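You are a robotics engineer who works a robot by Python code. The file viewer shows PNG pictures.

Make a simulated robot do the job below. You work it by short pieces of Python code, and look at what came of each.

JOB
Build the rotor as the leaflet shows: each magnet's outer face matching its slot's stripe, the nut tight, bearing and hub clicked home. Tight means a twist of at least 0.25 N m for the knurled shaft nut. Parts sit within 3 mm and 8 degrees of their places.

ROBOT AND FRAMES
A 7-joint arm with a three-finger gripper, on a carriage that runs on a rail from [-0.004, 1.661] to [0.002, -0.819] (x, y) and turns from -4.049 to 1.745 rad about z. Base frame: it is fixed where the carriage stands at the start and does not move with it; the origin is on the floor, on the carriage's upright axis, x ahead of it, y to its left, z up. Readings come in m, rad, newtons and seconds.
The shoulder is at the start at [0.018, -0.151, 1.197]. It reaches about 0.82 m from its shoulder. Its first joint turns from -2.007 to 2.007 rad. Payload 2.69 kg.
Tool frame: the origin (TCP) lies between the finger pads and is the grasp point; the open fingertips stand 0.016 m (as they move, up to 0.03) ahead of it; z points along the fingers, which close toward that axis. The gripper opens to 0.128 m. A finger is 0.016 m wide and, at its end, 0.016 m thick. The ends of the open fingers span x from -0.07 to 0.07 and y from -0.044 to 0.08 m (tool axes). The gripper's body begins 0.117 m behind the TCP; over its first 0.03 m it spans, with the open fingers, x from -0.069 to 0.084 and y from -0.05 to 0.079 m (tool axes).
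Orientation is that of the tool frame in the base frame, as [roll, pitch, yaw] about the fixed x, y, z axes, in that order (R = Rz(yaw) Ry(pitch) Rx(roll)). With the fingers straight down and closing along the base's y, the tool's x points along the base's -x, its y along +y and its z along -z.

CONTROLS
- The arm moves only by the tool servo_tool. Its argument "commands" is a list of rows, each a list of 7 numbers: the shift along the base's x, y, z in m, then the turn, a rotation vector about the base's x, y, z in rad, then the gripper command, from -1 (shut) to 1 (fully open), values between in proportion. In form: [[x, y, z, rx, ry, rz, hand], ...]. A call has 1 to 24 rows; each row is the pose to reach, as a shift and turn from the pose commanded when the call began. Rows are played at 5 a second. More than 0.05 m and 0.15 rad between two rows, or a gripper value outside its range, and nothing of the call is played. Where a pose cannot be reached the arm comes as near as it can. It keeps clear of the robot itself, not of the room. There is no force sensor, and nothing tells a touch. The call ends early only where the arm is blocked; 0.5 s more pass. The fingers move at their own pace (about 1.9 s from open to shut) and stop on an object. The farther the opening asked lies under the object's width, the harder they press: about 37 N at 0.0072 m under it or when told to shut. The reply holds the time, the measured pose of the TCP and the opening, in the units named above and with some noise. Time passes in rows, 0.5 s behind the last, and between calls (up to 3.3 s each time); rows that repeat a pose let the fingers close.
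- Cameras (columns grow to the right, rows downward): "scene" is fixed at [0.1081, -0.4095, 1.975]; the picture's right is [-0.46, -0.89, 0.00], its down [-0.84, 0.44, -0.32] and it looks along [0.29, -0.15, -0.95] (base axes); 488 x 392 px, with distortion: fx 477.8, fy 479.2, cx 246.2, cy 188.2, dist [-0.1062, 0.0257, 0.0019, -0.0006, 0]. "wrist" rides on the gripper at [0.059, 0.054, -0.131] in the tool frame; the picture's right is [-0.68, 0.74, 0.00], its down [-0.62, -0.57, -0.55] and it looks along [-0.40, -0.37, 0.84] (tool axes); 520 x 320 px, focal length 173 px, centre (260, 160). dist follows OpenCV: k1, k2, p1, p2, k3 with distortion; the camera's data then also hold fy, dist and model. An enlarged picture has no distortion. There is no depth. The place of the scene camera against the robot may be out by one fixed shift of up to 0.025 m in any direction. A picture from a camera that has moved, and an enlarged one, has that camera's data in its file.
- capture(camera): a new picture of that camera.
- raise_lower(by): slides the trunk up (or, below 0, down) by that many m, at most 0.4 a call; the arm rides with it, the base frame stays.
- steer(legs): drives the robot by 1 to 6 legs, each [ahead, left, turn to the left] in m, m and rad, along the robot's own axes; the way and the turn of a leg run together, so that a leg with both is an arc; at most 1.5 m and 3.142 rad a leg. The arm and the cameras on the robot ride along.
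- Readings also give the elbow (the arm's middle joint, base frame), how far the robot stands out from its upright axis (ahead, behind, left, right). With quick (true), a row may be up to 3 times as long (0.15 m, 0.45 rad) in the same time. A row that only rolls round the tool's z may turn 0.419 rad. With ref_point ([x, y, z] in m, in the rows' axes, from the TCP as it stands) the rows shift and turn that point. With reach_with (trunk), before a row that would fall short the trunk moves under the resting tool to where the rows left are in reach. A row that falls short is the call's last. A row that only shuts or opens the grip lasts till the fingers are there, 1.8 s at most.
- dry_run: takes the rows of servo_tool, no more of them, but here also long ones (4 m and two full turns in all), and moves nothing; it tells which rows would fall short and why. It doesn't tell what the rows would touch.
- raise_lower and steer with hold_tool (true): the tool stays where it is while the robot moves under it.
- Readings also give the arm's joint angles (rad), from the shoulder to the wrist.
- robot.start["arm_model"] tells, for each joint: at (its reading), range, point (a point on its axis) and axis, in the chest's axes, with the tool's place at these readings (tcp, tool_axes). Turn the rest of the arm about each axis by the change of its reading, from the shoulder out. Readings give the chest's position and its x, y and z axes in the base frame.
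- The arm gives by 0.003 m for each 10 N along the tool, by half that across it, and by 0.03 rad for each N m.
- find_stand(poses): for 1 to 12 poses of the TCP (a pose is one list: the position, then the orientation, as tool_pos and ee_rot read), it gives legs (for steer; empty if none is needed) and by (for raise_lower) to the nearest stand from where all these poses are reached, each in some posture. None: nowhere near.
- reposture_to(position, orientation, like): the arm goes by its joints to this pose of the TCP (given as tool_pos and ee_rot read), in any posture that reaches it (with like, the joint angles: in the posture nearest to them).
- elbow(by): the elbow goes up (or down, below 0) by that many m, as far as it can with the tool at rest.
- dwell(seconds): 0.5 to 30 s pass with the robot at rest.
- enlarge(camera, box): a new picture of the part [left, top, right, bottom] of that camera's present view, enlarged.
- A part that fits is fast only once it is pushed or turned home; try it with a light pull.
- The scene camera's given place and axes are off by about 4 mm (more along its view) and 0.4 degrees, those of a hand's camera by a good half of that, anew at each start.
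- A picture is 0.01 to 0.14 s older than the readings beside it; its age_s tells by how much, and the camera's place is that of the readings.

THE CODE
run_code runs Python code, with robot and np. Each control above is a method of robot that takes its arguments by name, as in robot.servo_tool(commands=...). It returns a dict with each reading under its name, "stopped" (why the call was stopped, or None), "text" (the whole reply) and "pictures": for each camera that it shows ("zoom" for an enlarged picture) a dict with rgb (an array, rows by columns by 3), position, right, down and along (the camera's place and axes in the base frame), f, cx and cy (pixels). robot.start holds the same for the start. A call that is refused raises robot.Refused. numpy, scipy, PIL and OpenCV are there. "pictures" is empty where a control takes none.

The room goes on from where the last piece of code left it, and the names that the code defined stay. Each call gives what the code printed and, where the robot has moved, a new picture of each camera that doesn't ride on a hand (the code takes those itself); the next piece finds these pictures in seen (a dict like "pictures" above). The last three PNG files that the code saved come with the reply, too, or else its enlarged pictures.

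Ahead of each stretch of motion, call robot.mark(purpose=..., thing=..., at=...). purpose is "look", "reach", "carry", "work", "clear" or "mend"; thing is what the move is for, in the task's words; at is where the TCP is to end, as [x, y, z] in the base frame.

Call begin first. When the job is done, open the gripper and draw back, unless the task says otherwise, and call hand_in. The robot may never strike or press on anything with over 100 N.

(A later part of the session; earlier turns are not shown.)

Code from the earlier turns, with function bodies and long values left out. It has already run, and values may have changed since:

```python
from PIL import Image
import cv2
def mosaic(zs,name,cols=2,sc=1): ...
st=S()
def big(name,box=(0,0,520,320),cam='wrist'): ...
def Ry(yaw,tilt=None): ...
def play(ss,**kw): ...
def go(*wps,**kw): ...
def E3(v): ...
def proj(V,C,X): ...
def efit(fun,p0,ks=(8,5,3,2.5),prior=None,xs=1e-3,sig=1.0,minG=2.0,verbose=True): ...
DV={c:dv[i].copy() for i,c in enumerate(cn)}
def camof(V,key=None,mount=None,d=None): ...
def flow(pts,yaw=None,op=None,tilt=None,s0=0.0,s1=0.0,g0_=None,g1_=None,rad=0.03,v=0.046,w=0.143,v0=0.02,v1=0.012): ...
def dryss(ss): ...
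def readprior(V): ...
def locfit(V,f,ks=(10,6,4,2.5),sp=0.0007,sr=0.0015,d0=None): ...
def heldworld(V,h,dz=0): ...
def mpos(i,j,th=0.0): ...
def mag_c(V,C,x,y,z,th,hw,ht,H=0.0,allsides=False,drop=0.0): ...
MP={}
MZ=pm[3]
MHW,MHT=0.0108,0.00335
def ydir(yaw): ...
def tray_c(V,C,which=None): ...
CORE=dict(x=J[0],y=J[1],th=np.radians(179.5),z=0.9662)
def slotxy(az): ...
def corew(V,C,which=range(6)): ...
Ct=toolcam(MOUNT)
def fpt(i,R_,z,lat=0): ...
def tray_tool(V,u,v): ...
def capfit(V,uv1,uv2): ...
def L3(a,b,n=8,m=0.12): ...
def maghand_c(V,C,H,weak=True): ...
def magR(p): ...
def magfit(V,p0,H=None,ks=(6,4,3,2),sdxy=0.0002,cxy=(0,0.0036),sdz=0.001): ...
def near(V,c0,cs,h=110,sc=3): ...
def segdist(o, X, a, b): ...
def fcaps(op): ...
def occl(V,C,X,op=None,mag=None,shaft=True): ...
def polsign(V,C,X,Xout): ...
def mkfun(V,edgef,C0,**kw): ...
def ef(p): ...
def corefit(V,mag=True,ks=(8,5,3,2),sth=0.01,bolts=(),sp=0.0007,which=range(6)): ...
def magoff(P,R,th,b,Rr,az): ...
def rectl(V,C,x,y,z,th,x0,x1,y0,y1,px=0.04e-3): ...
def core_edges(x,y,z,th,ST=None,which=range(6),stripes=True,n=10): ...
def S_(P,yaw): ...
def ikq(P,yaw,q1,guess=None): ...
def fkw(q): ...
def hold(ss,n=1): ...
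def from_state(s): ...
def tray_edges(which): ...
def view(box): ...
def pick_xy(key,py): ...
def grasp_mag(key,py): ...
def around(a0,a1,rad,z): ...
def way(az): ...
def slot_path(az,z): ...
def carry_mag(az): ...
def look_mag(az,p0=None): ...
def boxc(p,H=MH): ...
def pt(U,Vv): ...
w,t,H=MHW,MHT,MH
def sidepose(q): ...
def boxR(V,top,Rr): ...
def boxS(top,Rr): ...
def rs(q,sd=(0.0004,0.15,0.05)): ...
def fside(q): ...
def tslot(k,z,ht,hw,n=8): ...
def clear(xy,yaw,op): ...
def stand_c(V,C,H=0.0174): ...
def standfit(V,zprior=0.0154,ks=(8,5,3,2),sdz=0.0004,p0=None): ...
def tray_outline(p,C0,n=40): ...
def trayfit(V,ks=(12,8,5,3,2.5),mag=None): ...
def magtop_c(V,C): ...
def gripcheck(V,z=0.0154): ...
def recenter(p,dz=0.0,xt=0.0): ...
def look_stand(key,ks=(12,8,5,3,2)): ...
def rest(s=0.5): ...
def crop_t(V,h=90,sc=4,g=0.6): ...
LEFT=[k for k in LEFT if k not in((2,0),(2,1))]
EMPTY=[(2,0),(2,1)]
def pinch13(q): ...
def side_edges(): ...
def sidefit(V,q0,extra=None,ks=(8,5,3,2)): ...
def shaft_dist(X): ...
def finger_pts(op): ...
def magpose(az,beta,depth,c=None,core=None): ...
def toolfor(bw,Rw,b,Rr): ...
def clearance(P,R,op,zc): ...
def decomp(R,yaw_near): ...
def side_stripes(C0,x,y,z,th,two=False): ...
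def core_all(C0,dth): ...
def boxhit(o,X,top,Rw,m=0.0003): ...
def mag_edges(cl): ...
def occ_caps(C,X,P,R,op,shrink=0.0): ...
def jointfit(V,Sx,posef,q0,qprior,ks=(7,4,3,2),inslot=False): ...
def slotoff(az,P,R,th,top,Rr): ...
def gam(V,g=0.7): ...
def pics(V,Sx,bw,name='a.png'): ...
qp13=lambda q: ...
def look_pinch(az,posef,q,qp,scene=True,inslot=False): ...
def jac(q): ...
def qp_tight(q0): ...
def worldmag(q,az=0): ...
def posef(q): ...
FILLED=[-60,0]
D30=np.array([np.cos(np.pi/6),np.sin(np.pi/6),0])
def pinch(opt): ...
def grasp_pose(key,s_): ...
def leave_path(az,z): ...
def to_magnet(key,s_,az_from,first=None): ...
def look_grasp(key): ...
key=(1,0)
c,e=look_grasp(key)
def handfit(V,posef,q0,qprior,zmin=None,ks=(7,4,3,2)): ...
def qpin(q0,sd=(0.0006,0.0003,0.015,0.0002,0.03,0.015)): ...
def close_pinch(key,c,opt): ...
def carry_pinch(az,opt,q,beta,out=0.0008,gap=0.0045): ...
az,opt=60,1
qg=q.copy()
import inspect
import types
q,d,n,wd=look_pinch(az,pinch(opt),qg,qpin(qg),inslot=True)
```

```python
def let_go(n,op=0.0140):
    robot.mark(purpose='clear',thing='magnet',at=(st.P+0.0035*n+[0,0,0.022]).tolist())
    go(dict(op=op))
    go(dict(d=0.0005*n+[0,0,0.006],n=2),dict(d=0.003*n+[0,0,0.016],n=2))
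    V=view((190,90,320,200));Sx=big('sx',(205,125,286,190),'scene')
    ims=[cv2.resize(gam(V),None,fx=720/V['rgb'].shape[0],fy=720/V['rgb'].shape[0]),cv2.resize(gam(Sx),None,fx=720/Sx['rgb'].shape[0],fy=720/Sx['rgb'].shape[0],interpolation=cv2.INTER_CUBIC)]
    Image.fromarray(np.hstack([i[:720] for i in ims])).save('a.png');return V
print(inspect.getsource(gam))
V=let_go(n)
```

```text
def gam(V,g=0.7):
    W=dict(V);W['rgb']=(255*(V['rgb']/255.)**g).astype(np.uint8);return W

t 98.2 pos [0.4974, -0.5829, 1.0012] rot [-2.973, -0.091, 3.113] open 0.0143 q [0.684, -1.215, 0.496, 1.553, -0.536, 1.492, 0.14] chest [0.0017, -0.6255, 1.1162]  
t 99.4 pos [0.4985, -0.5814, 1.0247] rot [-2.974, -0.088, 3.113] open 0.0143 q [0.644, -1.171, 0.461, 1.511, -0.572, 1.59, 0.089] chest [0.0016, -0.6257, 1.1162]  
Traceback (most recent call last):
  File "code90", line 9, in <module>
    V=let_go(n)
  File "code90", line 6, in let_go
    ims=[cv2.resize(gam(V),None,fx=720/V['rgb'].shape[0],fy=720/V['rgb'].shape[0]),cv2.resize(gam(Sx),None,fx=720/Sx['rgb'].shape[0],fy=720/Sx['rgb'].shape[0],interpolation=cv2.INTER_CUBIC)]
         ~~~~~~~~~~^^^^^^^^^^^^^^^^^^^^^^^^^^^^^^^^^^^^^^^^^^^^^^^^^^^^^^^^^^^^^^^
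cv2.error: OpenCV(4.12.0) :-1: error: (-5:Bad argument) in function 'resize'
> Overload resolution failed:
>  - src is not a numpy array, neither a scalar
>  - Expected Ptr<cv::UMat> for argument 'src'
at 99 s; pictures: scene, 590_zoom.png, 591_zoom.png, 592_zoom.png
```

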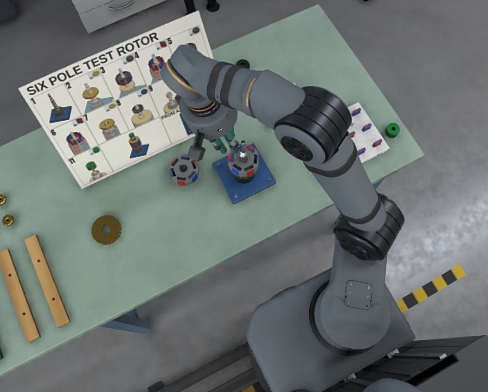

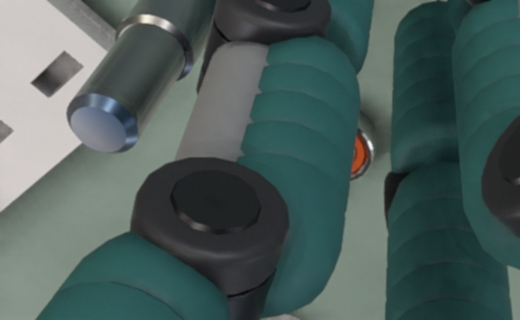

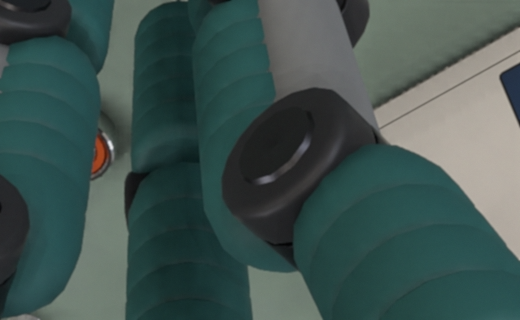

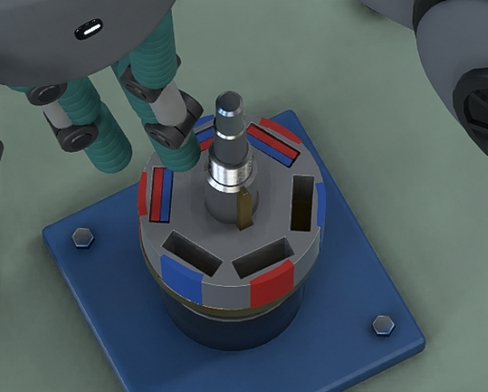

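```python
def let_go(n,op=0.0140):
    robot.mark(purpose='clear',thing='magnet',at=(st.P+0.0035*n+[0,0,0.022]).tolist())
    go(dict(op=op))
    go(dict(d=0.0005*n+[0,0,0.006],n=2),dict(d=0.003*n+[0,0,0.016],n=2))
    return snap()
def snap(box=(190,90,320,200)):
    V=view(box);Sx=big('sx',(205,125,286,190),'scene')
    ims=[cv2.resize(gam(X)['rgb'],None,fx=720/X['rgb'].shape[0],fy=720/X['rgb'].shape[0],interpolation=cv2.INTER_CUBIC) for X in (V,Sx)]
    Image.fromarray(np.hstack([i[:718] for i in ims])).save('a.png');return V
FILLED.append(60)
# clearance survey for the next slots
for az_,opt_,s_,be in [(120,1,0.0015,11),(120,1,0.003,11),(120,1,0.0045,11),(120,1,0.003,13),(180,2,0.0075,14),(180,2,0.009,14),(240,2,0.0015,11),(240,2,0.003,11),(240,2,0.0045,11)]:
    q_=np.array([s_,0.0052,0,0,0,0]);top,Rr=pinch(opt_)(q_);b=top-Rr[:,2]*H
    bw,Rw=magpose(az_,be,0.004);Ph,Rh_=toolfor(bw,Rw,b,Rr)
    print(az_,s_,be,clearance(Ph,Rh_,0.0103,CORE['z']),clearance(Ph,Rh_,0.0143,CORE['z']),decomp(Rh_,az_+30 if opt_==1 else az_-150))
```

```text
120 0.0015 11 (np.float64(1.23), 'tip2', 'above core', np.float64(5.0)) (np.float64(-0.62), 'tip2', 'above core', np.float64(4.2)) (np.float64(149.08000000000004), array([-0.1678, -0.0933, -0.    ]))
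120 0.003 11 (np.float64(1.4), 'tip2', 'above core', np.float64(5.0)) (np.float64(-0.51), 'tip2', 'above core', np.float64(4.2)) (np.float64(149.08000000000004), array([-0.1678, -0.0933, -0.    ]))
120 0.0045 11 (np.float64(1.68), 'tip2', 'above core', np.float64(5.0)) (np.float64(-0.29), 'tip2', 'above core', np.float64(4.2)) (np.float64(149.08000000000004), array([-0.1678, -0.0933, -0.    ]))
120 0.003 13 (np.float64(2.05), 'tip2', 'above core', np.float64(4.5)) (np.float64(0.13), 'tip2', 'above core', np.float64(3.6)) (np.float64(149.08000000000004), array([-0.1983, -0.1103, -0.    ]))
180 0.0075 14 (np.float64(1.01), 'tip1', 'above core', np.float64(4.2)) (np.float64(-1.06), 'tip1', 'above core', np.float64(3.3)) (np.float64(29.080000000000055), array([-0.0039, -0.2443, -0.    ]))
180 0.009 14 (np.float64(1.88), 'tip1', 'above core', np.float64(4.2)) (np.float64(-0.15), 'tip1', 'above core', np.float64(3.3)) (np.float64(29.080000000000055), array([-0.0039, -0.2443, -0.    ]))
240 0.0015 11 (np.float64(1.23), 'tip1', 'above core', np.float64(5.0)) (np.float64(-0.62), 'tip1', 'above core', np.float64(4.2)) (np.float64(89.08000000000003), array([ 0.1647, -0.0987,  0.    ]))
240 0.003 11 (np.float64(1.4), 'tip1', 'above core', np.float64(5.0)) (np.float64(-0.51), 'tip1', 'above core', np.float64(4.2)) (np.float64(89.08000000000003), array([ 0.1647, -0.0987,  0.    ]))
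240 0.0045 11 (np.float64(1.68), 'tip1', 'above core', np.float64(5.0)) (np.float64(-0.29), 'tip1', 'above core', np.float64(4.2)) (np.float64(89.08000000000003), array([ 0.1647, -0.0987,  0.    ]))
at 99 s; pictures: none, as the robot has not moved
```

```python
key=(0,0);az,opt=120,1
G=to_magnet(key,0.003,60);c,e=look_grasp(key)
V=look_grasp.V
Image.fromarray(near(gam(V),proj(V,camof(V),np.r_[MP[key][:2],MZ])[0],trayfit.cs,h=220,sc=1.8)).save('a.png')
```

```text
t 102.2 pos [0.3809, -0.8022, 0.9077] rot [-3.138, 0.001, 2.093] open 0.0196 q [1.386, -1.335, 0.394, 2.201, -0.166, 0.634, 0.82] chest [0.0012, -0.6261, 1.1174]  
t 102.7 pos [0.3809, -0.8021, 0.9081] rot [3.14, 0.002, 2.094] open 0.0196 q [1.386, -1.335, 0.393, 2.201, -0.166, 0.634, 0.819] chest [0.0012, -0.626, 1.1174]  
n 115 med|r| 0.18 in1px 0.99
vs readings [-0.13  0.95  0.48  0.38  0.39 -0.57] sd [0.05 0.08 0.13] TCP-cmd mm [-0.83  0.15 -0.48] deg [-0.06  0.03 -0.1 ]
magnet top in tool [ 7.62  5.34 15.71] s 2.87 normal 0.82 h 4.19
at 103 s; pictures: scene, a.png
```

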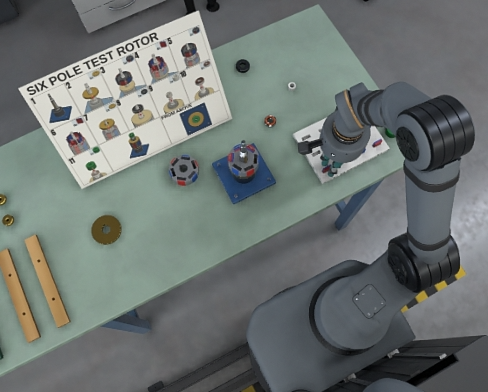

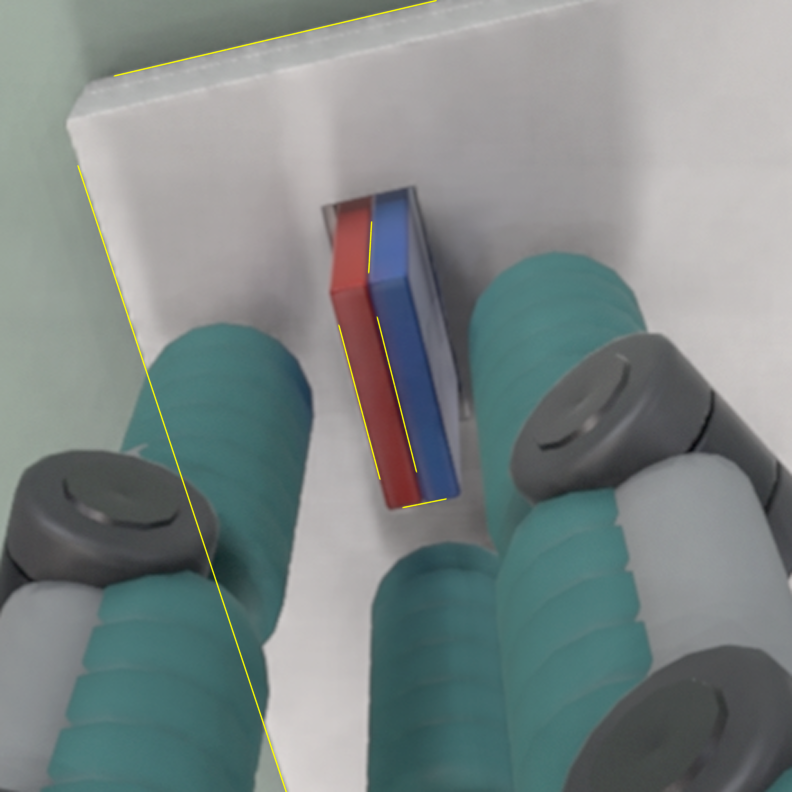

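```python
qg=close_pinch(key,c,opt);Image.fromarray(handfit.im).save('a.png')
```

```text
t 103.3 pos [0.3809, -0.8021, 0.9081] rot [3.14, 0.002, 2.094] open 0.0104 q [1.386, -1.335, 0.393, 2.201, -0.166, 0.634, 0.819] chest [0.0012, -0.626, 1.1174]  
n 55 med|r| 0.15 in1px 0.95
  in hand: s,h,n [ 2.2   4.45 -0.08] roll,az,pitch [ 0.05  0.57 -0.94] sd [ 0.17  0.28 13.68  0.06  4.54  7.03]
at 103 s; pictures: scene, a.png
```

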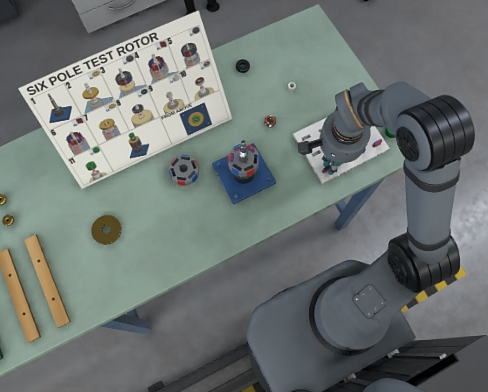

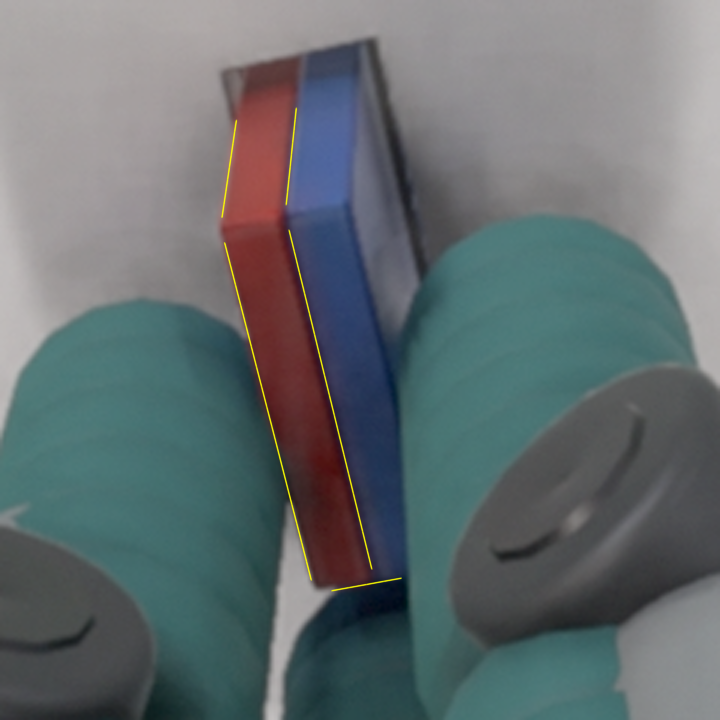

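```python
carry_pinch(az,opt,qg,11);q,d,n,wd=look_pinch(az,pinch(opt),qg,qpin(qg))
```

```text
path clearance 25.26
t 107.8 pos [0.4616, -0.5733, 1.0089] rot [-2.981, -0.097, -2.11] open 0.0104 q [0.721, -1.408, 0.291, 1.862, -0.548, 1.211, -0.586] chest [0.0013, -0.6258, 1.1174]  
t 108.3 pos [0.4612, -0.5737, 1.0089] rot [-2.981, -0.097, -2.11] open 0.0104 q [0.723, -1.41, 0.29, 1.864, -0.55, 1.21, -0.585] chest [0.0012, -0.626, 1.1174]  
n 283 med|r| 0.20 in1px 0.94
vs read [-0.67 -0.84 -0.15 -0.45 -0.32 -0.4 ] core az 178.69 TCP-cmd [-0.41 -1.78 -1.28] [ 0.14  0.14 -0.15] scene [0.26 0.12 0.15]
  q mm [ 2.09  4.54 -0.02] deg [ 0.95  0.35 -1.36] sd [0.16 0.27 7.41 0.05 3.9  3.36]
bottom: radial 0.05 tang 1.68 gap 3.25 | dyaw 0.46 lean 9.45 roll -0.92 clear (np.float64(1.27), 'tip2', 'above core', np.float64(13.0))
at 108 s; pictures: scene, a.png
```

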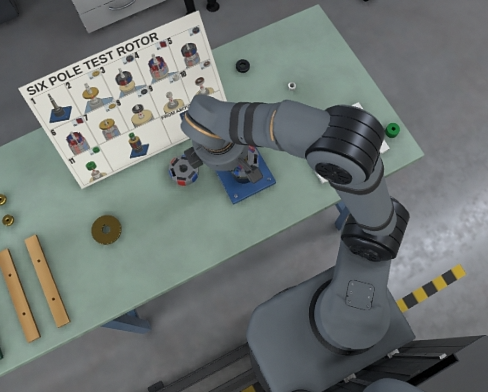

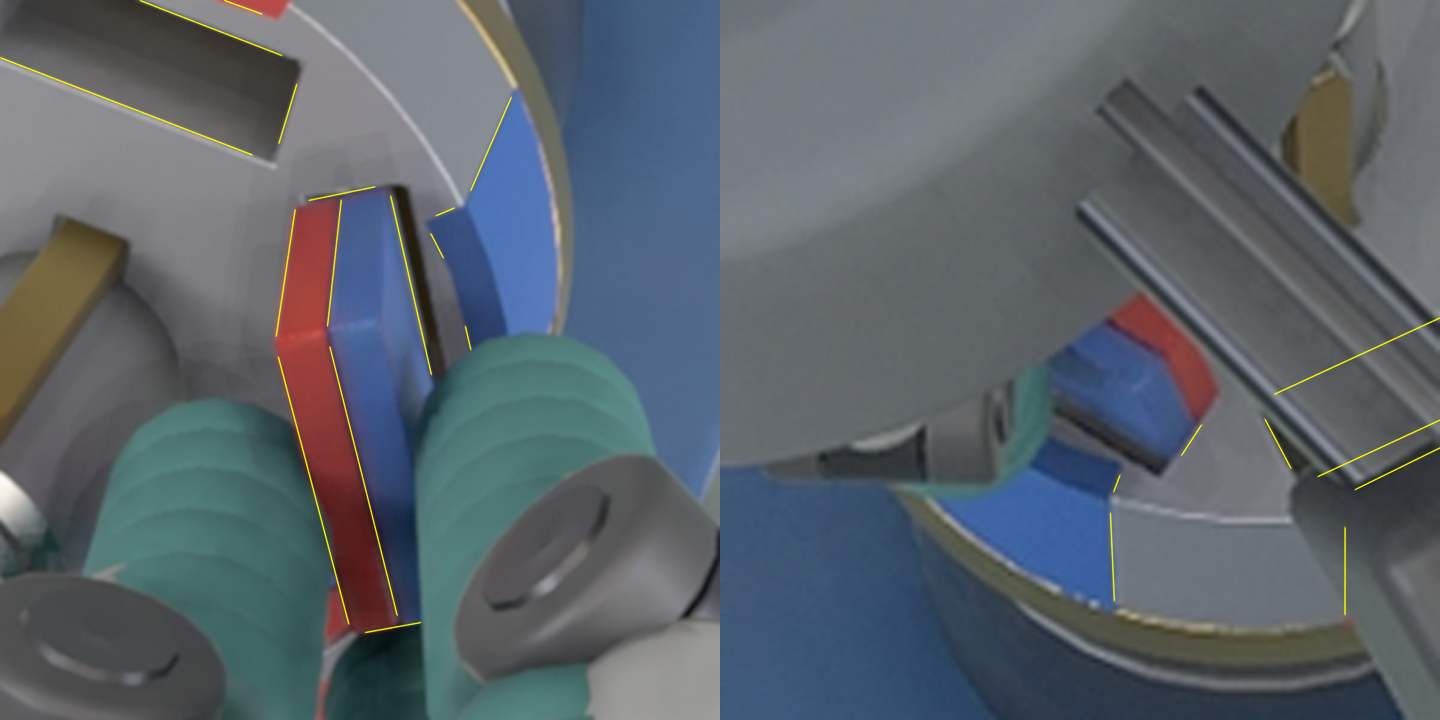

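```python
CORE['th']=np.radians(178.75)
def nudged(dv,dbeta=0,droll=0,dyaw=0,nrows=2,base=None):
    """shift the magnet's lower end by dv (radial, tang, up) and turn about it"""
    V,Sx,P,R,th,top,Rr,Rw=look_pinch.last;bt=top-Rr[:,2]*H
    P0,R0=(st.P,st.R) if base is None else base
    dR=E3(np.radians(dbeta)*wd-np.radians(droll)*n+np.radians(dyaw)*np.array([0,0,1.]))
    R1=dR@R0;P1=P0+R0@bt-R1@bt+dv[0]*n+dv[1]*wd+[0,0,dv[2]]
    y1,t1=decomp(R1,st.yaw);return dict(P=P1,yaw=y1,tilt=t1,n=nrows)
wp=nudged([0.0003,-0.0013,-0.0017],dbeta=1.0,droll=0.6,dyaw=-0.3);print(wp,st.P,st.yaw,st.tilt)
go(wp);rest();q,d,n,wd=look_pinch(az,pinch(opt),q,qpin(qg),scene=False)
```

```text
{'P': array([ 0.4617, -0.5711,  1.0083]), 'yaw': np.float64(149.2930967381394), 'tilt': array([-0.1782, -0.1106, -0.    ]), 'n': 2} [ 0.4613 -0.5724  1.01  ] 149.6500753784886 [-0.1673 -0.0941  0.    ]
t 108.9 pos [0.4621, -0.5727, 1.009] rot [-2.956, -0.091, -2.115] open 0.0104 q [0.785, -1.499, 0.321, 1.826, -0.576, 1.216, -0.548] chest [0.0007, -0.6263, 1.1178]  
t 109.4 pos [0.4614, -0.5706, 1.0079] rot [-2.957, -0.091, -2.115] open 0.0104 q [0.784, -1.496, 0.321, 1.826, -0.574, 1.215, -0.55] chest [0.0012, -0.626, 1.1178]  
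n 192 med|r| 0.19 in1px 0.98
vs read [ 0.51 -1.23  0.03 -0.49 -0.41  0.08] core az 178.65 TCP-cmd [ 0.1  -1.09 -0.38] [ 0.17 -0.07  0.07] scene [-0. -0. -0.]
  q mm [ 2.06  4.54 -0.04] deg [ 0.55  0.34 -1.18] sd [0.15 0.27 6.53 0.05 3.56 2.54]
bottom: radial 0.54 tang -0.72 gap 2.43 | dyaw 0.29 lean 10.71 roll 0.26 clear (np.float64(2.42), 'tip2', 'above core', np.float64(11.9))
at 109 s; pictures: scene, a.png
```

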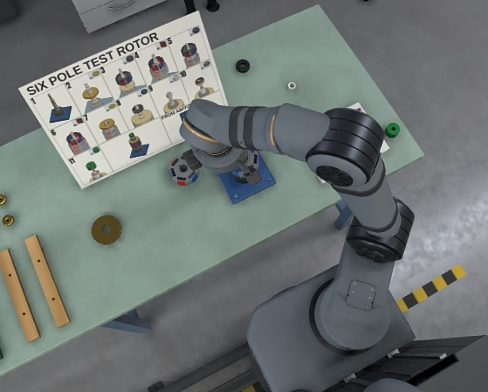

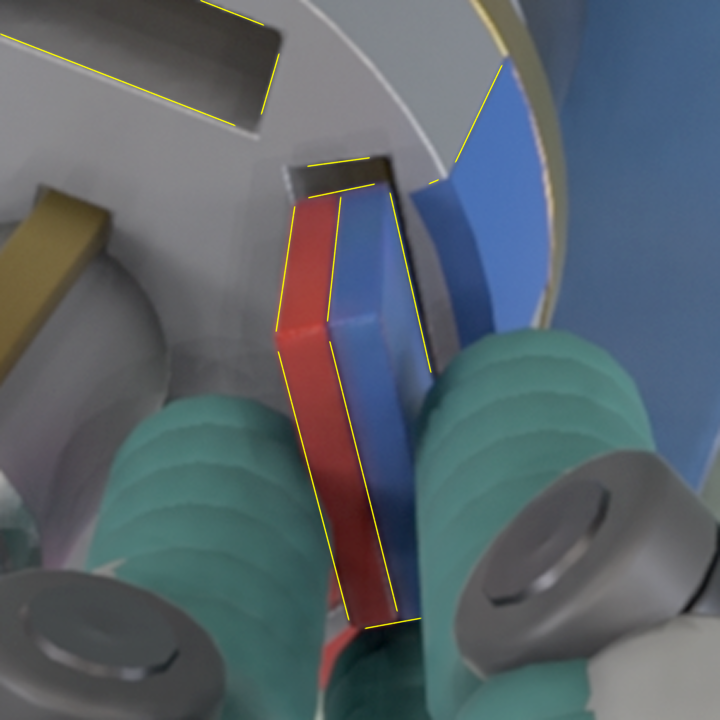

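```python
go(dict(d=-0.0004*n+0.0006*wd+[0,0,-0.0014],n=1));rest();q,d,n,wd=look_pinch(az,pinch(opt),q,qpin(qg),scene=False)
```

```text
t 109.9 pos [0.462, -0.5729, 1.0051] rot [-2.957, -0.092, -2.115] open 0.0104 q [0.787, -1.499, 0.325, 1.831, -0.572, 1.206, -0.545] chest [0.0012, -0.626, 1.1177]  
t 110.4 pos [0.462, -0.5728, 1.0053] rot [-2.958, -0.094, -2.115] open 0.0104 q [0.787, -1.499, 0.325, 1.831, -0.572, 1.204, -0.545] chest [0.0012, -0.626, 1.1178]  
n 207 med|r| 0.21 in1px 0.98
vs read [-1.   -0.16  0.61 -0.53 -0.39 -0.1 ] core az 178.68 TCP-cmd [ 0.21 -1.2  -1.14] [0.13 0.   0.08] scene [ 0.  0. -0.]
  q mm [ 2.04  4.52 -0.05] deg [ 0.54  0.34 -1.07] sd [0.15 0.27 6.47 0.05 3.56 2.46]
bottom: radial -0.06 tang -0.14 gap 0.27 | dyaw 0.29 lean 10.82 roll 0.19 clear (np.float64(1.8), 'tip2', 'above core', np.float64(9.8))
at 110 s; pictures: scene, a.png
```

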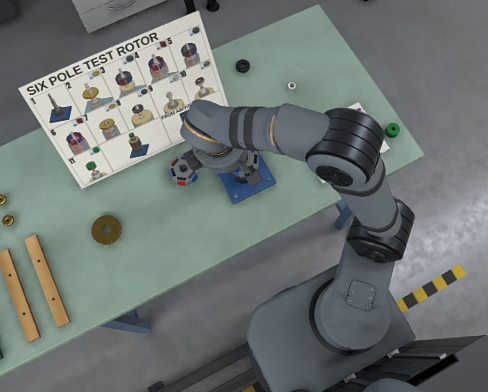

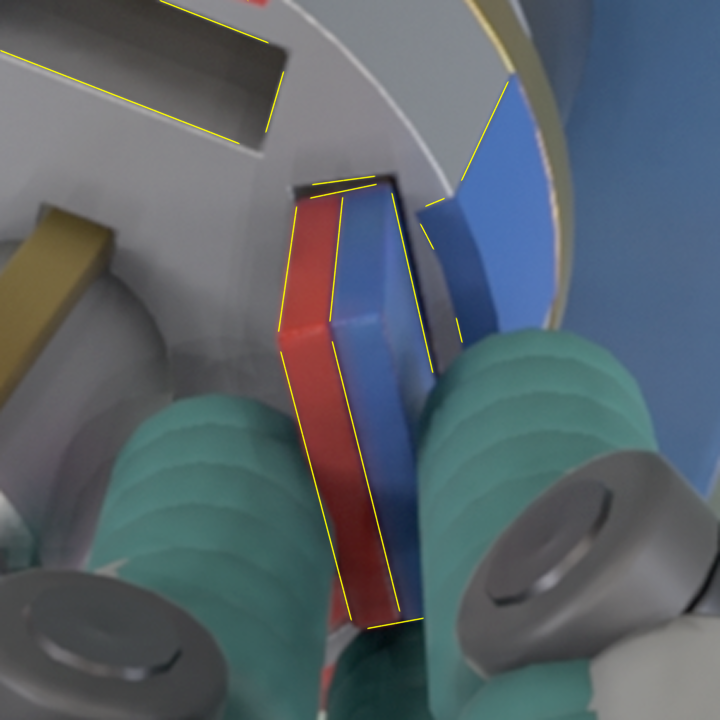

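```python
def insert(d,depth=0.0040,beta=11,rend=None):
    dz=d[2]+depth;rend=-0.5*(depth+MHT*np.sin(np.radians(beta)))*np.tan(np.radians(beta)) if rend is None else rend
    dr=rend-d@n;dt=-0.7*(d@wd)
    go(dict(d=0.4*dr*n+dt*wd+[0,0,-0.4*dz],n=2),dict(d=0.6*dr*n+[0,0,-0.6*dz],n=2));rest()
insert(d);q,d,n,wd=look_pinch(az,pinch(opt),q,qpin(qg),scene=False,inslot=True)
```

```text
t 111.6 pos [0.4606, -0.5727, 1.0016] rot [-2.955, -0.093, -2.112] open 0.0104 q [0.791, -1.504, 0.33, 1.84, -0.571, 1.19, -0.532] chest [0.0012, -0.6261, 1.1177]  
t 112.1 pos [0.4606, -0.5728, 1.0016] rot [-2.957, -0.093, -2.112] open 0.0104 q [0.791, -1.504, 0.33, 1.84, -0.569, 1.189, -0.534] chest [0.0012, -0.6261, 1.1177]  
n 180 med|r| 0.19 in1px 0.98
vs read [ 0.39 -0.25  0.34 -0.55 -0.5  -0.02] core az 178.92 TCP-cmd [-0.45 -1.18 -0.46] [ 0.15 -0.04  0.18] scene [-0. -0.  0.]
  q mm [ 1.97  4.46 -0.06] deg [ 0.21  0.25 -0.49] sd [ 0.17  0.28 13.32  0.05  4.27  5.68]
bottom: radial -0.35 tang 0.18 gap -3.35 | dyaw 0.23 lean 11.41 roll 0.53 clear (np.float64(1.69), 'tip2', 'above core', np.float64(6.2))
at 112 s; pictures: scene, a.png
```

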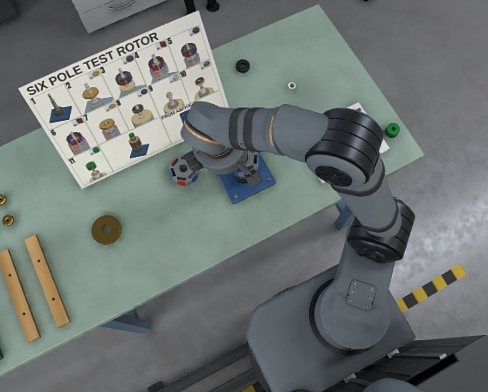

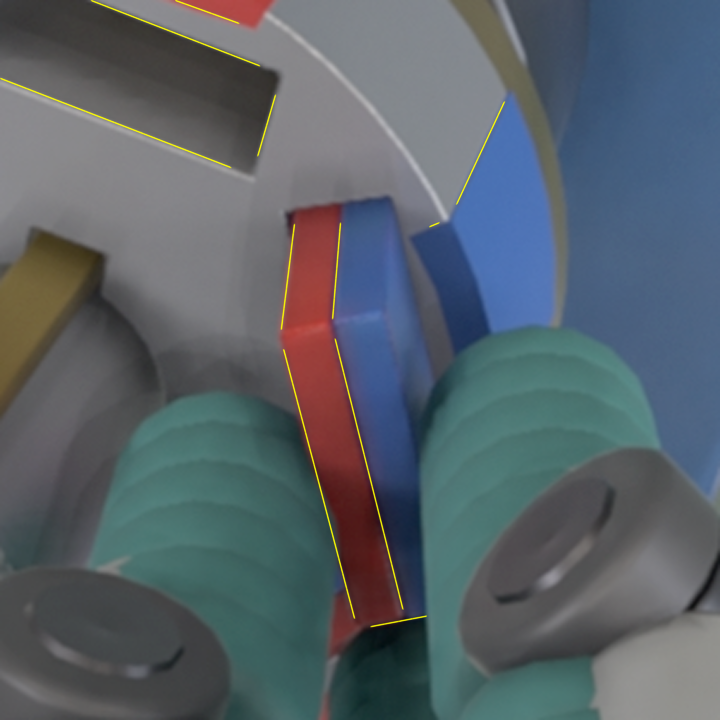

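```python
V=let_go(n)
```

```text
t 112.8 pos [0.4605, -0.5723, 1.0017] rot [-2.956, -0.093, -2.113] open 0.014 q [0.791, -1.504, 0.33, 1.84, -0.569, 1.189, -0.534] chest [0.0012, -0.6259, 1.1178]  
t 114.0 pos [0.4609, -0.5701, 1.0251] rot [-2.954, -0.093, -2.113] open 0.014 q [0.759, -1.482, 0.286, 1.806, -0.59, 1.283, -0.578] chest [0.0011, -0.626, 1.1177]
at 114 s; pictures: scene, a.png
```

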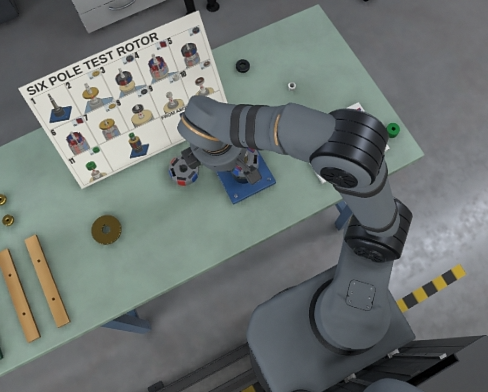

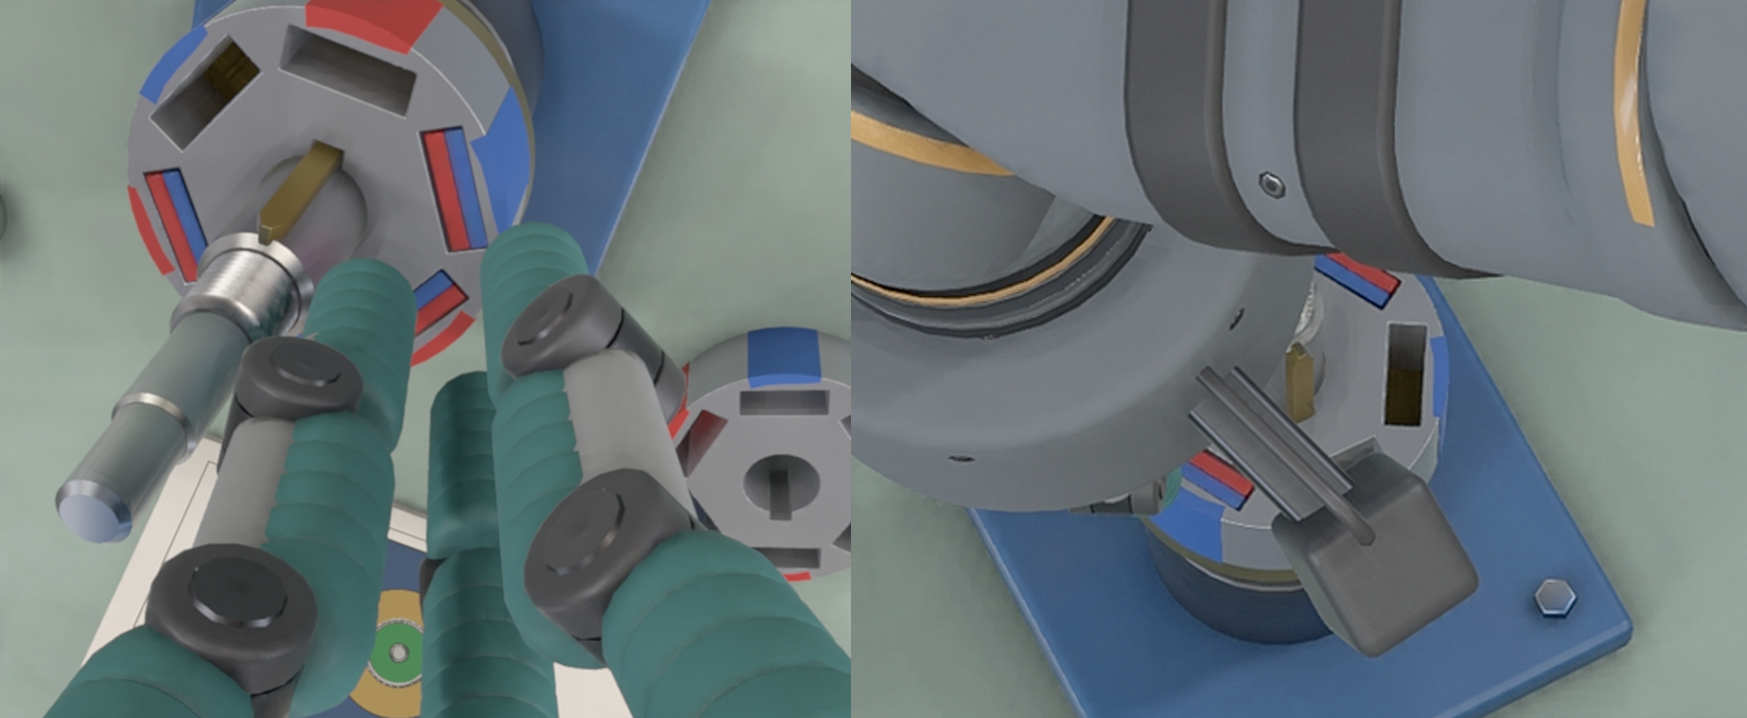

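```python
FILLED.append(120);CORE['th']=np.radians(178.85)
def fetch(key,s_,az_from,first=None):
    G=to_magnet(key,s_,az_from,first);c,e=look_grasp(key);V=look_grasp.V
    Image.fromarray(near(gam(V),proj(V,camof(V),np.r_[MP[key][:2],MZ])[0],trayfit.cs,h=220,sc=1.8)).save('a.png');return c
key=(0,3);az,opt=180,2
c=fetch(key,0.0082,120)
```

```text
t 118.2 pos [0.3821, -0.9572, 0.9104] rot [3.142, -0.003, 2.098] open 0.0199 q [1.459, -0.96, 0.534, 1.915, -0.211, 0.808, 0.316] chest [0.0012, -0.6259, 1.1175]  
t 118.7 pos [0.3818, -0.9572, 0.9107] rot [3.142, -0.001, 2.099] open 0.0199 q [1.459, -0.962, 0.532, 1.916, -0.209, 0.806, 0.314] chest [0.0012, -0.626, 1.1175]  
n 89 med|r| 0.25 in1px 1.00
vs readings [-0.01  1.51  0.27 -0.7   0.37 -0.17] sd [0.05 0.08 0.12] TCP-cmd mm [0.05 0.71 1.76] deg [-0.01  0.1   0.23]
magnet top in tool [12.02  6.98 17.95] s 7.50 normal 0.03 h 1.95
at 119 s; pictures: scene, a.png
```

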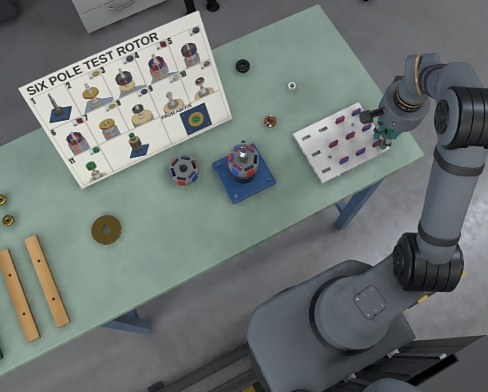

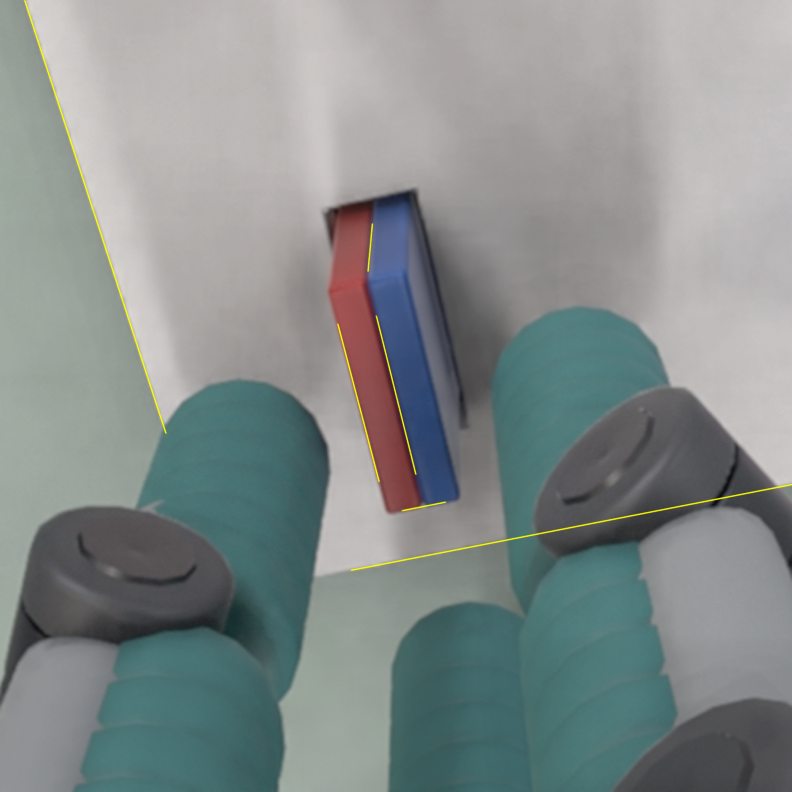

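```python
go(dict(d=[0,-0.0007,-0.0018],n=1));c,e=look_grasp(key)
```

```text
t 119.1 pos [0.3832, -0.9578, 0.9087] rot [3.142, -0.003, 2.099] open 0.0199 q [1.459, -0.96, 0.539, 1.913, -0.208, 0.801, 0.316] chest [0.0013, -0.6261, 1.1175]  
n 90 med|r| 0.26 in1px 0.99
vs readings [ 0.49  2.14  0.63 -0.64  0.07 -0.15] sd [0.05 0.09 0.12] TCP-cmd mm [1.03 0.82 1.49] deg [0.03 0.11 0.22]
magnet top in tool [13.    6.42 15.9 ] s 8.07 normal -0.94 h 4.00
at 119 s; pictures: scene, 661_zoom.png, 662_zoom.png, 663_zoom.png
```

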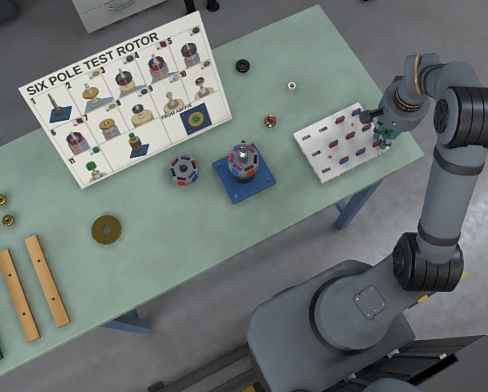

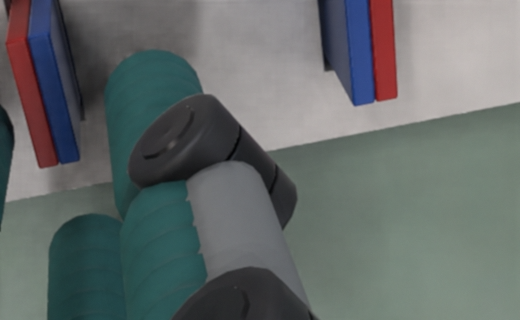

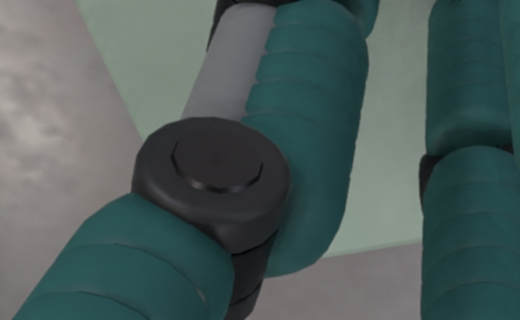

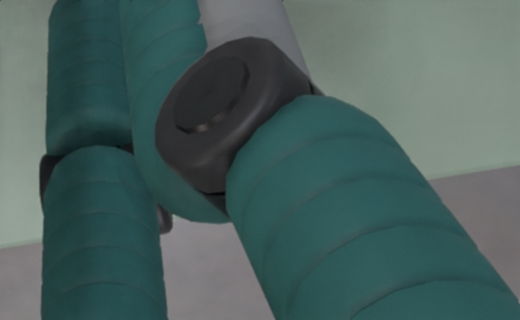

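```python
qg=close_pinch(key,c,opt);Image.fromarray(handfit.im).save('a.png')
```

```text
t 119.9 pos [0.3832, -0.9577, 0.9087] rot [3.142, -0.001, 2.099] open 0.0105 q [1.459, -0.96, 0.539, 1.913, -0.208, 0.801, 0.316] chest [0.0012, -0.626, 1.1175]  
n 56 med|r| 0.13 in1px 0.86
  in hand: s,h,n [7.48 4.32 0.08] roll,az,pitch [-0.43 -1.02 -0.51] sd [ 0.16  0.28 14.2   0.07  4.92  7.13]
at 120 s; pictures: scene, a.png
```

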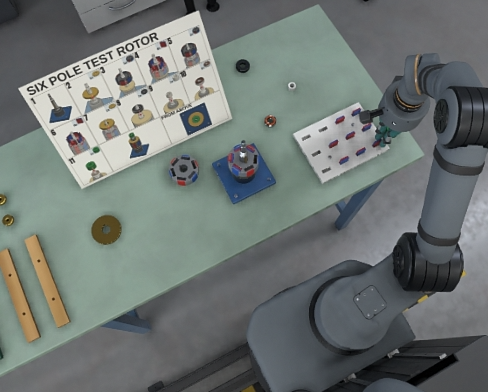

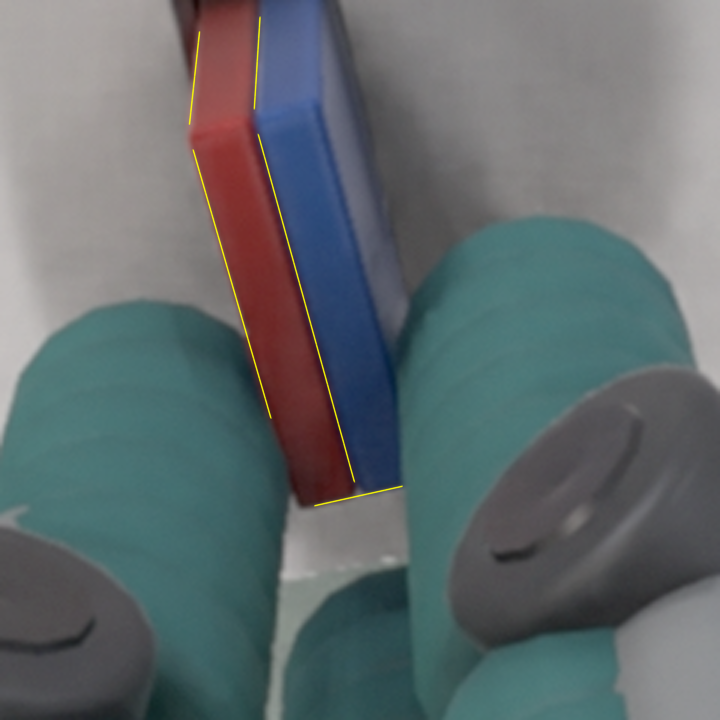

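```python
carry_pinch(az,opt,qg,14,out=0.0012);q,d,n,wd=look_pinch(az,pinch(opt),qg,qpin(qg),scene=False)
Sx=big('sx',(205,125,286,190),'scene');Image.fromarray(cv2.resize(gam(Sx)['rgb'],None,fx=1.6,fy=1.6,interpolation=cv2.INTER_CUBIC)).save('b.png')
```

```text
path clearance 26.15
t 123.4 pos [0.4322, -0.6182, 1.0098] rot [2.934, 0.123, 2.044] open 0.0105 q [0.908, -1.504, 0.04, 2.208, -0.431, 0.824, 1.597] chest [0.0017, -0.6252, 1.1158]  
t 123.9 pos [0.432, -0.6199, 1.0115] rot [2.932, 0.123, 2.044] open 0.0105 q [0.909, -1.506, 0.04, 2.21, -0.431, 0.822, 1.597] chest [0.0016, -0.6254, 1.1158]  
n 110 med|r| 0.14 in1px 0.95
vs read [ 0.69  0.09  0.08 -0.03 -0.13 -0.05] core az 178.90 TCP-cmd [0.11 0.74 2.17] [0.07 0.13 0.15] scene [0. 0. 0.]
  q mm [7.43 4.33 0.04] deg [ 0.17 -1.32 -0.6 ] sd [0.14 0.28 6.19 0.05 3.45 2.15]
bottom: radial 1.51 tang -0.55 gap 6.53 | dyaw 0.38 lean 13.27 roll -0.52 clear (np.float64(2.38), 'tip1', 'above core', np.float64(15.7))
at 124 s; pictures: scene, a.png, b.png
```

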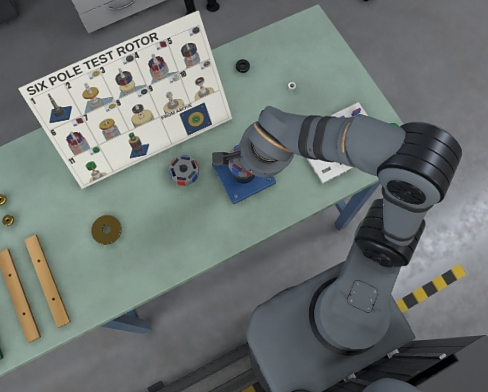

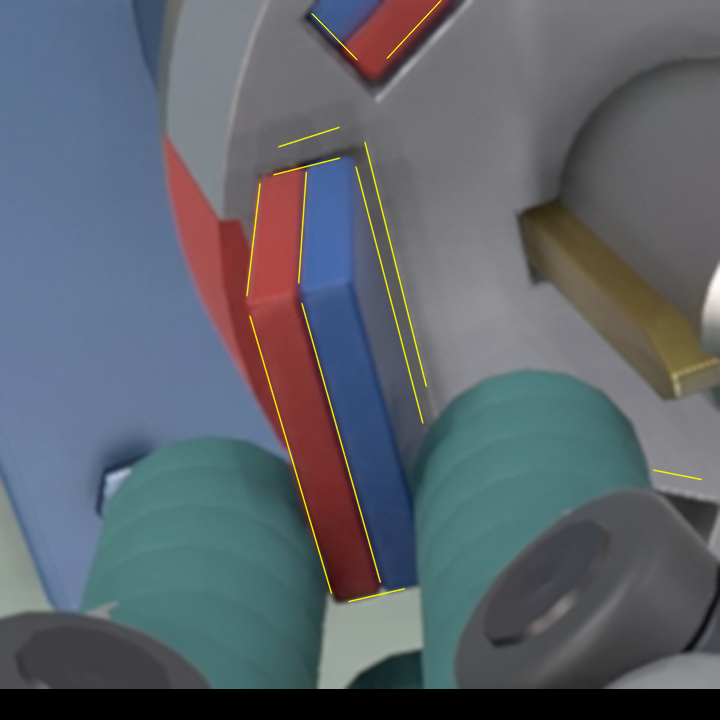

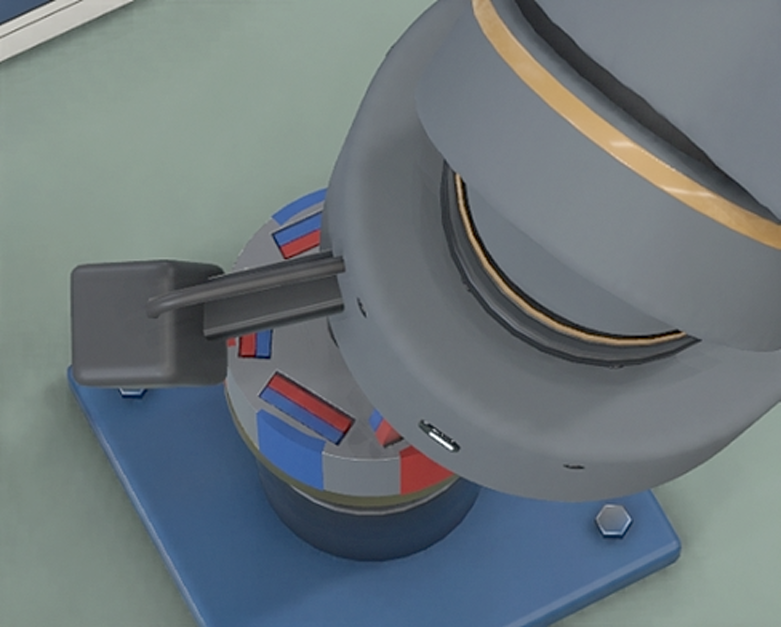

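```python
def look_pinch(az,posef,q,qp,scene=True,inslot=False,box=(205,80,335,195),ks=(16,10,7,4,3,2)):
    V=view(box);Sx=big('sx',(205,125,286,190),'scene') if scene else None
    q,P,R,th,top,Rr=jointfit(V,Sx,posef,q,qp,inslot=inslot,ks=ks);d,n,wd,bw,Rw=slotoff(az,P,R,th,top,Rr)
    ims=[near(gam(V),proj(V,camof(V),bw+[0,0,0.005])[0],jointfit.w,h=150,sc=2.4),near(gam(V),[V['rgb'].shape[1]/2,V['rgb'].shape[0]/2],jointfit.w,h=360,sc=1.0)]
    if Sx is not None: ims.append(near(gam(Sx),proj(Sx,camof(Sx,d=DV['s']),bw)[0],jointfit.s,h=75,sc=4.8))
    ims=[cv2.copyMakeBorder(i[:720,:720],0,720-min(720,i.shape[0]),0,720-min(720,i.shape[1]),0) for i in ims];mosaic(ims,'a.png',len(ims))
    look_pinch.last=(V,Sx,P,R,th,top,Rr,Rw);return q,d,n,wd
q,d,n,wd=look_pinch(az,pinch(opt),qg,qpin(qg),scene=False)
```

```text
n 232 med|r| 0.29 in1px 0.89
vs read [ 0.95  1.46 -0.61  0.96  0.02  0.2 ] core az 178.76 TCP-cmd [0.36 2.12 1.49] [0.13 0.14 0.16] scene [-0.  0. -0.]
  q mm [ 7.43  4.33 -0.1 ] deg [ 0.24 -1.23  1.68] sd [0.14 0.28 6.51 0.06 3.98 2.35]
bottom: radial 0.35 tang -1.89 gap 6.09 | dyaw 0.45 lean 15.54 roll -0.48 clear (np.float64(1.7), 'tip1', 'above core', np.float64(15.1))
at 124 s; pictures: a.png
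```

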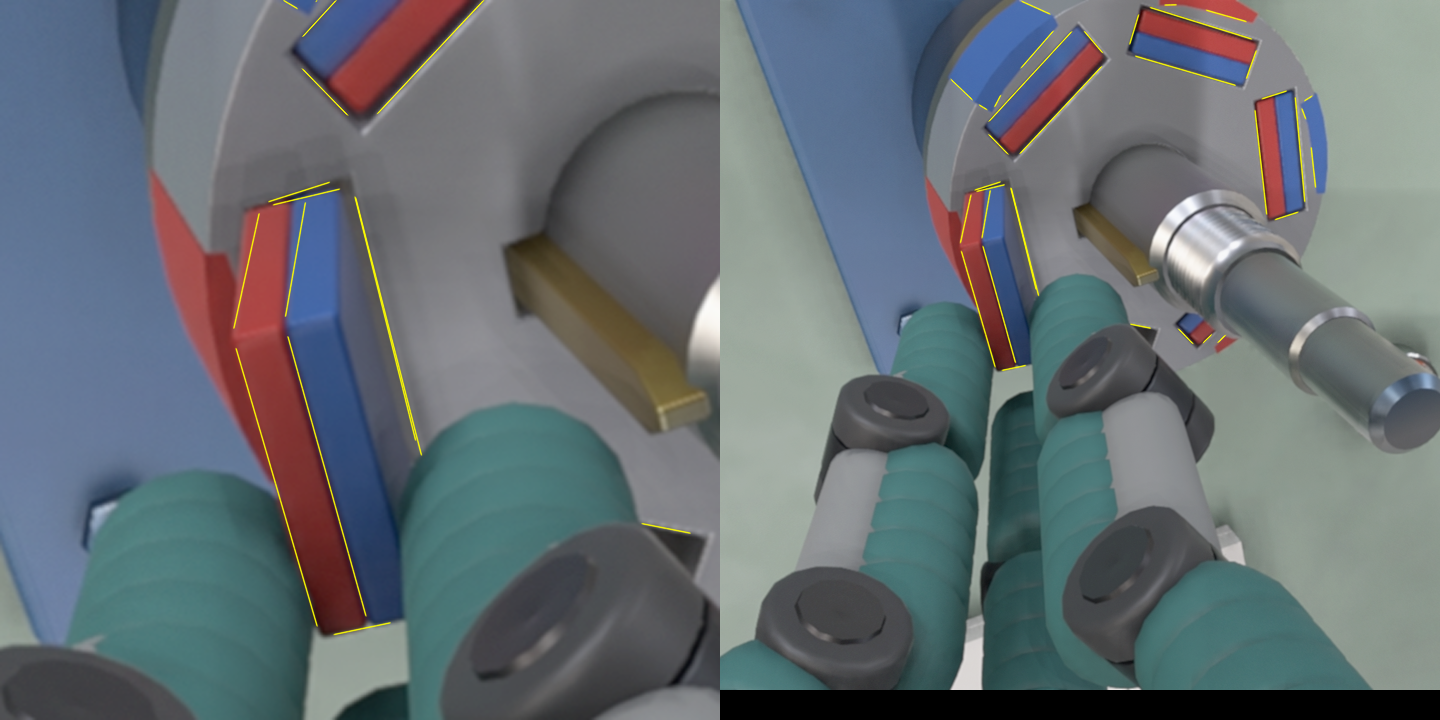

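```python
src=inspect.getsource(jointfit)
src=src.replace("""    p=efit(f,p0,ks=ks,prior=lambda p:np.r_[(p[:10]-p0[:10])/np.r_[[0.0008]*3,[0.0015]*3,0.01,[0.0006]*3],qprior(p[10:])],minG=1.0)""",
"""    pr=lambda p:np.r_[(p[:10]-p0[:10])/np.r_[[0.0008]*3,[0.0015]*3,0.01,[0.0006]*3],qprior(p[10:])]
    p1=efit(lambda p:[c for c in f(p) if len(c)==4 and c[0] is V],p0,ks=(16,10,6),prior=lambda p:np.r_[pr(p),(p[10:]-q0)/1e-4],minG=1.0,verbose=False)
    p=efit(f,p1,ks=ks,prior=pr,minG=1.0)""")
open('jf.py','w').write(src)
exec(compile(src,'jf.py','exec'))
look_pinch.__defaults__=(True,False,(205,80,335,195),(5,3,2.5,2))
q,d,n,wd=look_pinch(az,pinch(opt),qg,qpin(qg),scene=False)
```

```text
n 249 med|r| 0.29 in1px 0.92
vs read [ 0.95  1.46 -0.61  0.96  0.03  0.2 ] core az 178.76 TCP-cmd [0.36 2.12 1.48] [0.13 0.14 0.16] scene [-0. -0.  0.]
  q mm [7.42 4.33 0.04] deg [ 0.16 -1.38 -0.57] sd [0.13 0.28 6.18 0.05 3.47 2.13]
bottom: radial 1.28 tang -1.90 gap 5.86 | dyaw 0.58 lean 13.29 roll -0.41 clear (np.float64(1.7), 'tip1', 'above core', np.float64(15.0))
at 124 s; pictures: a.png
```

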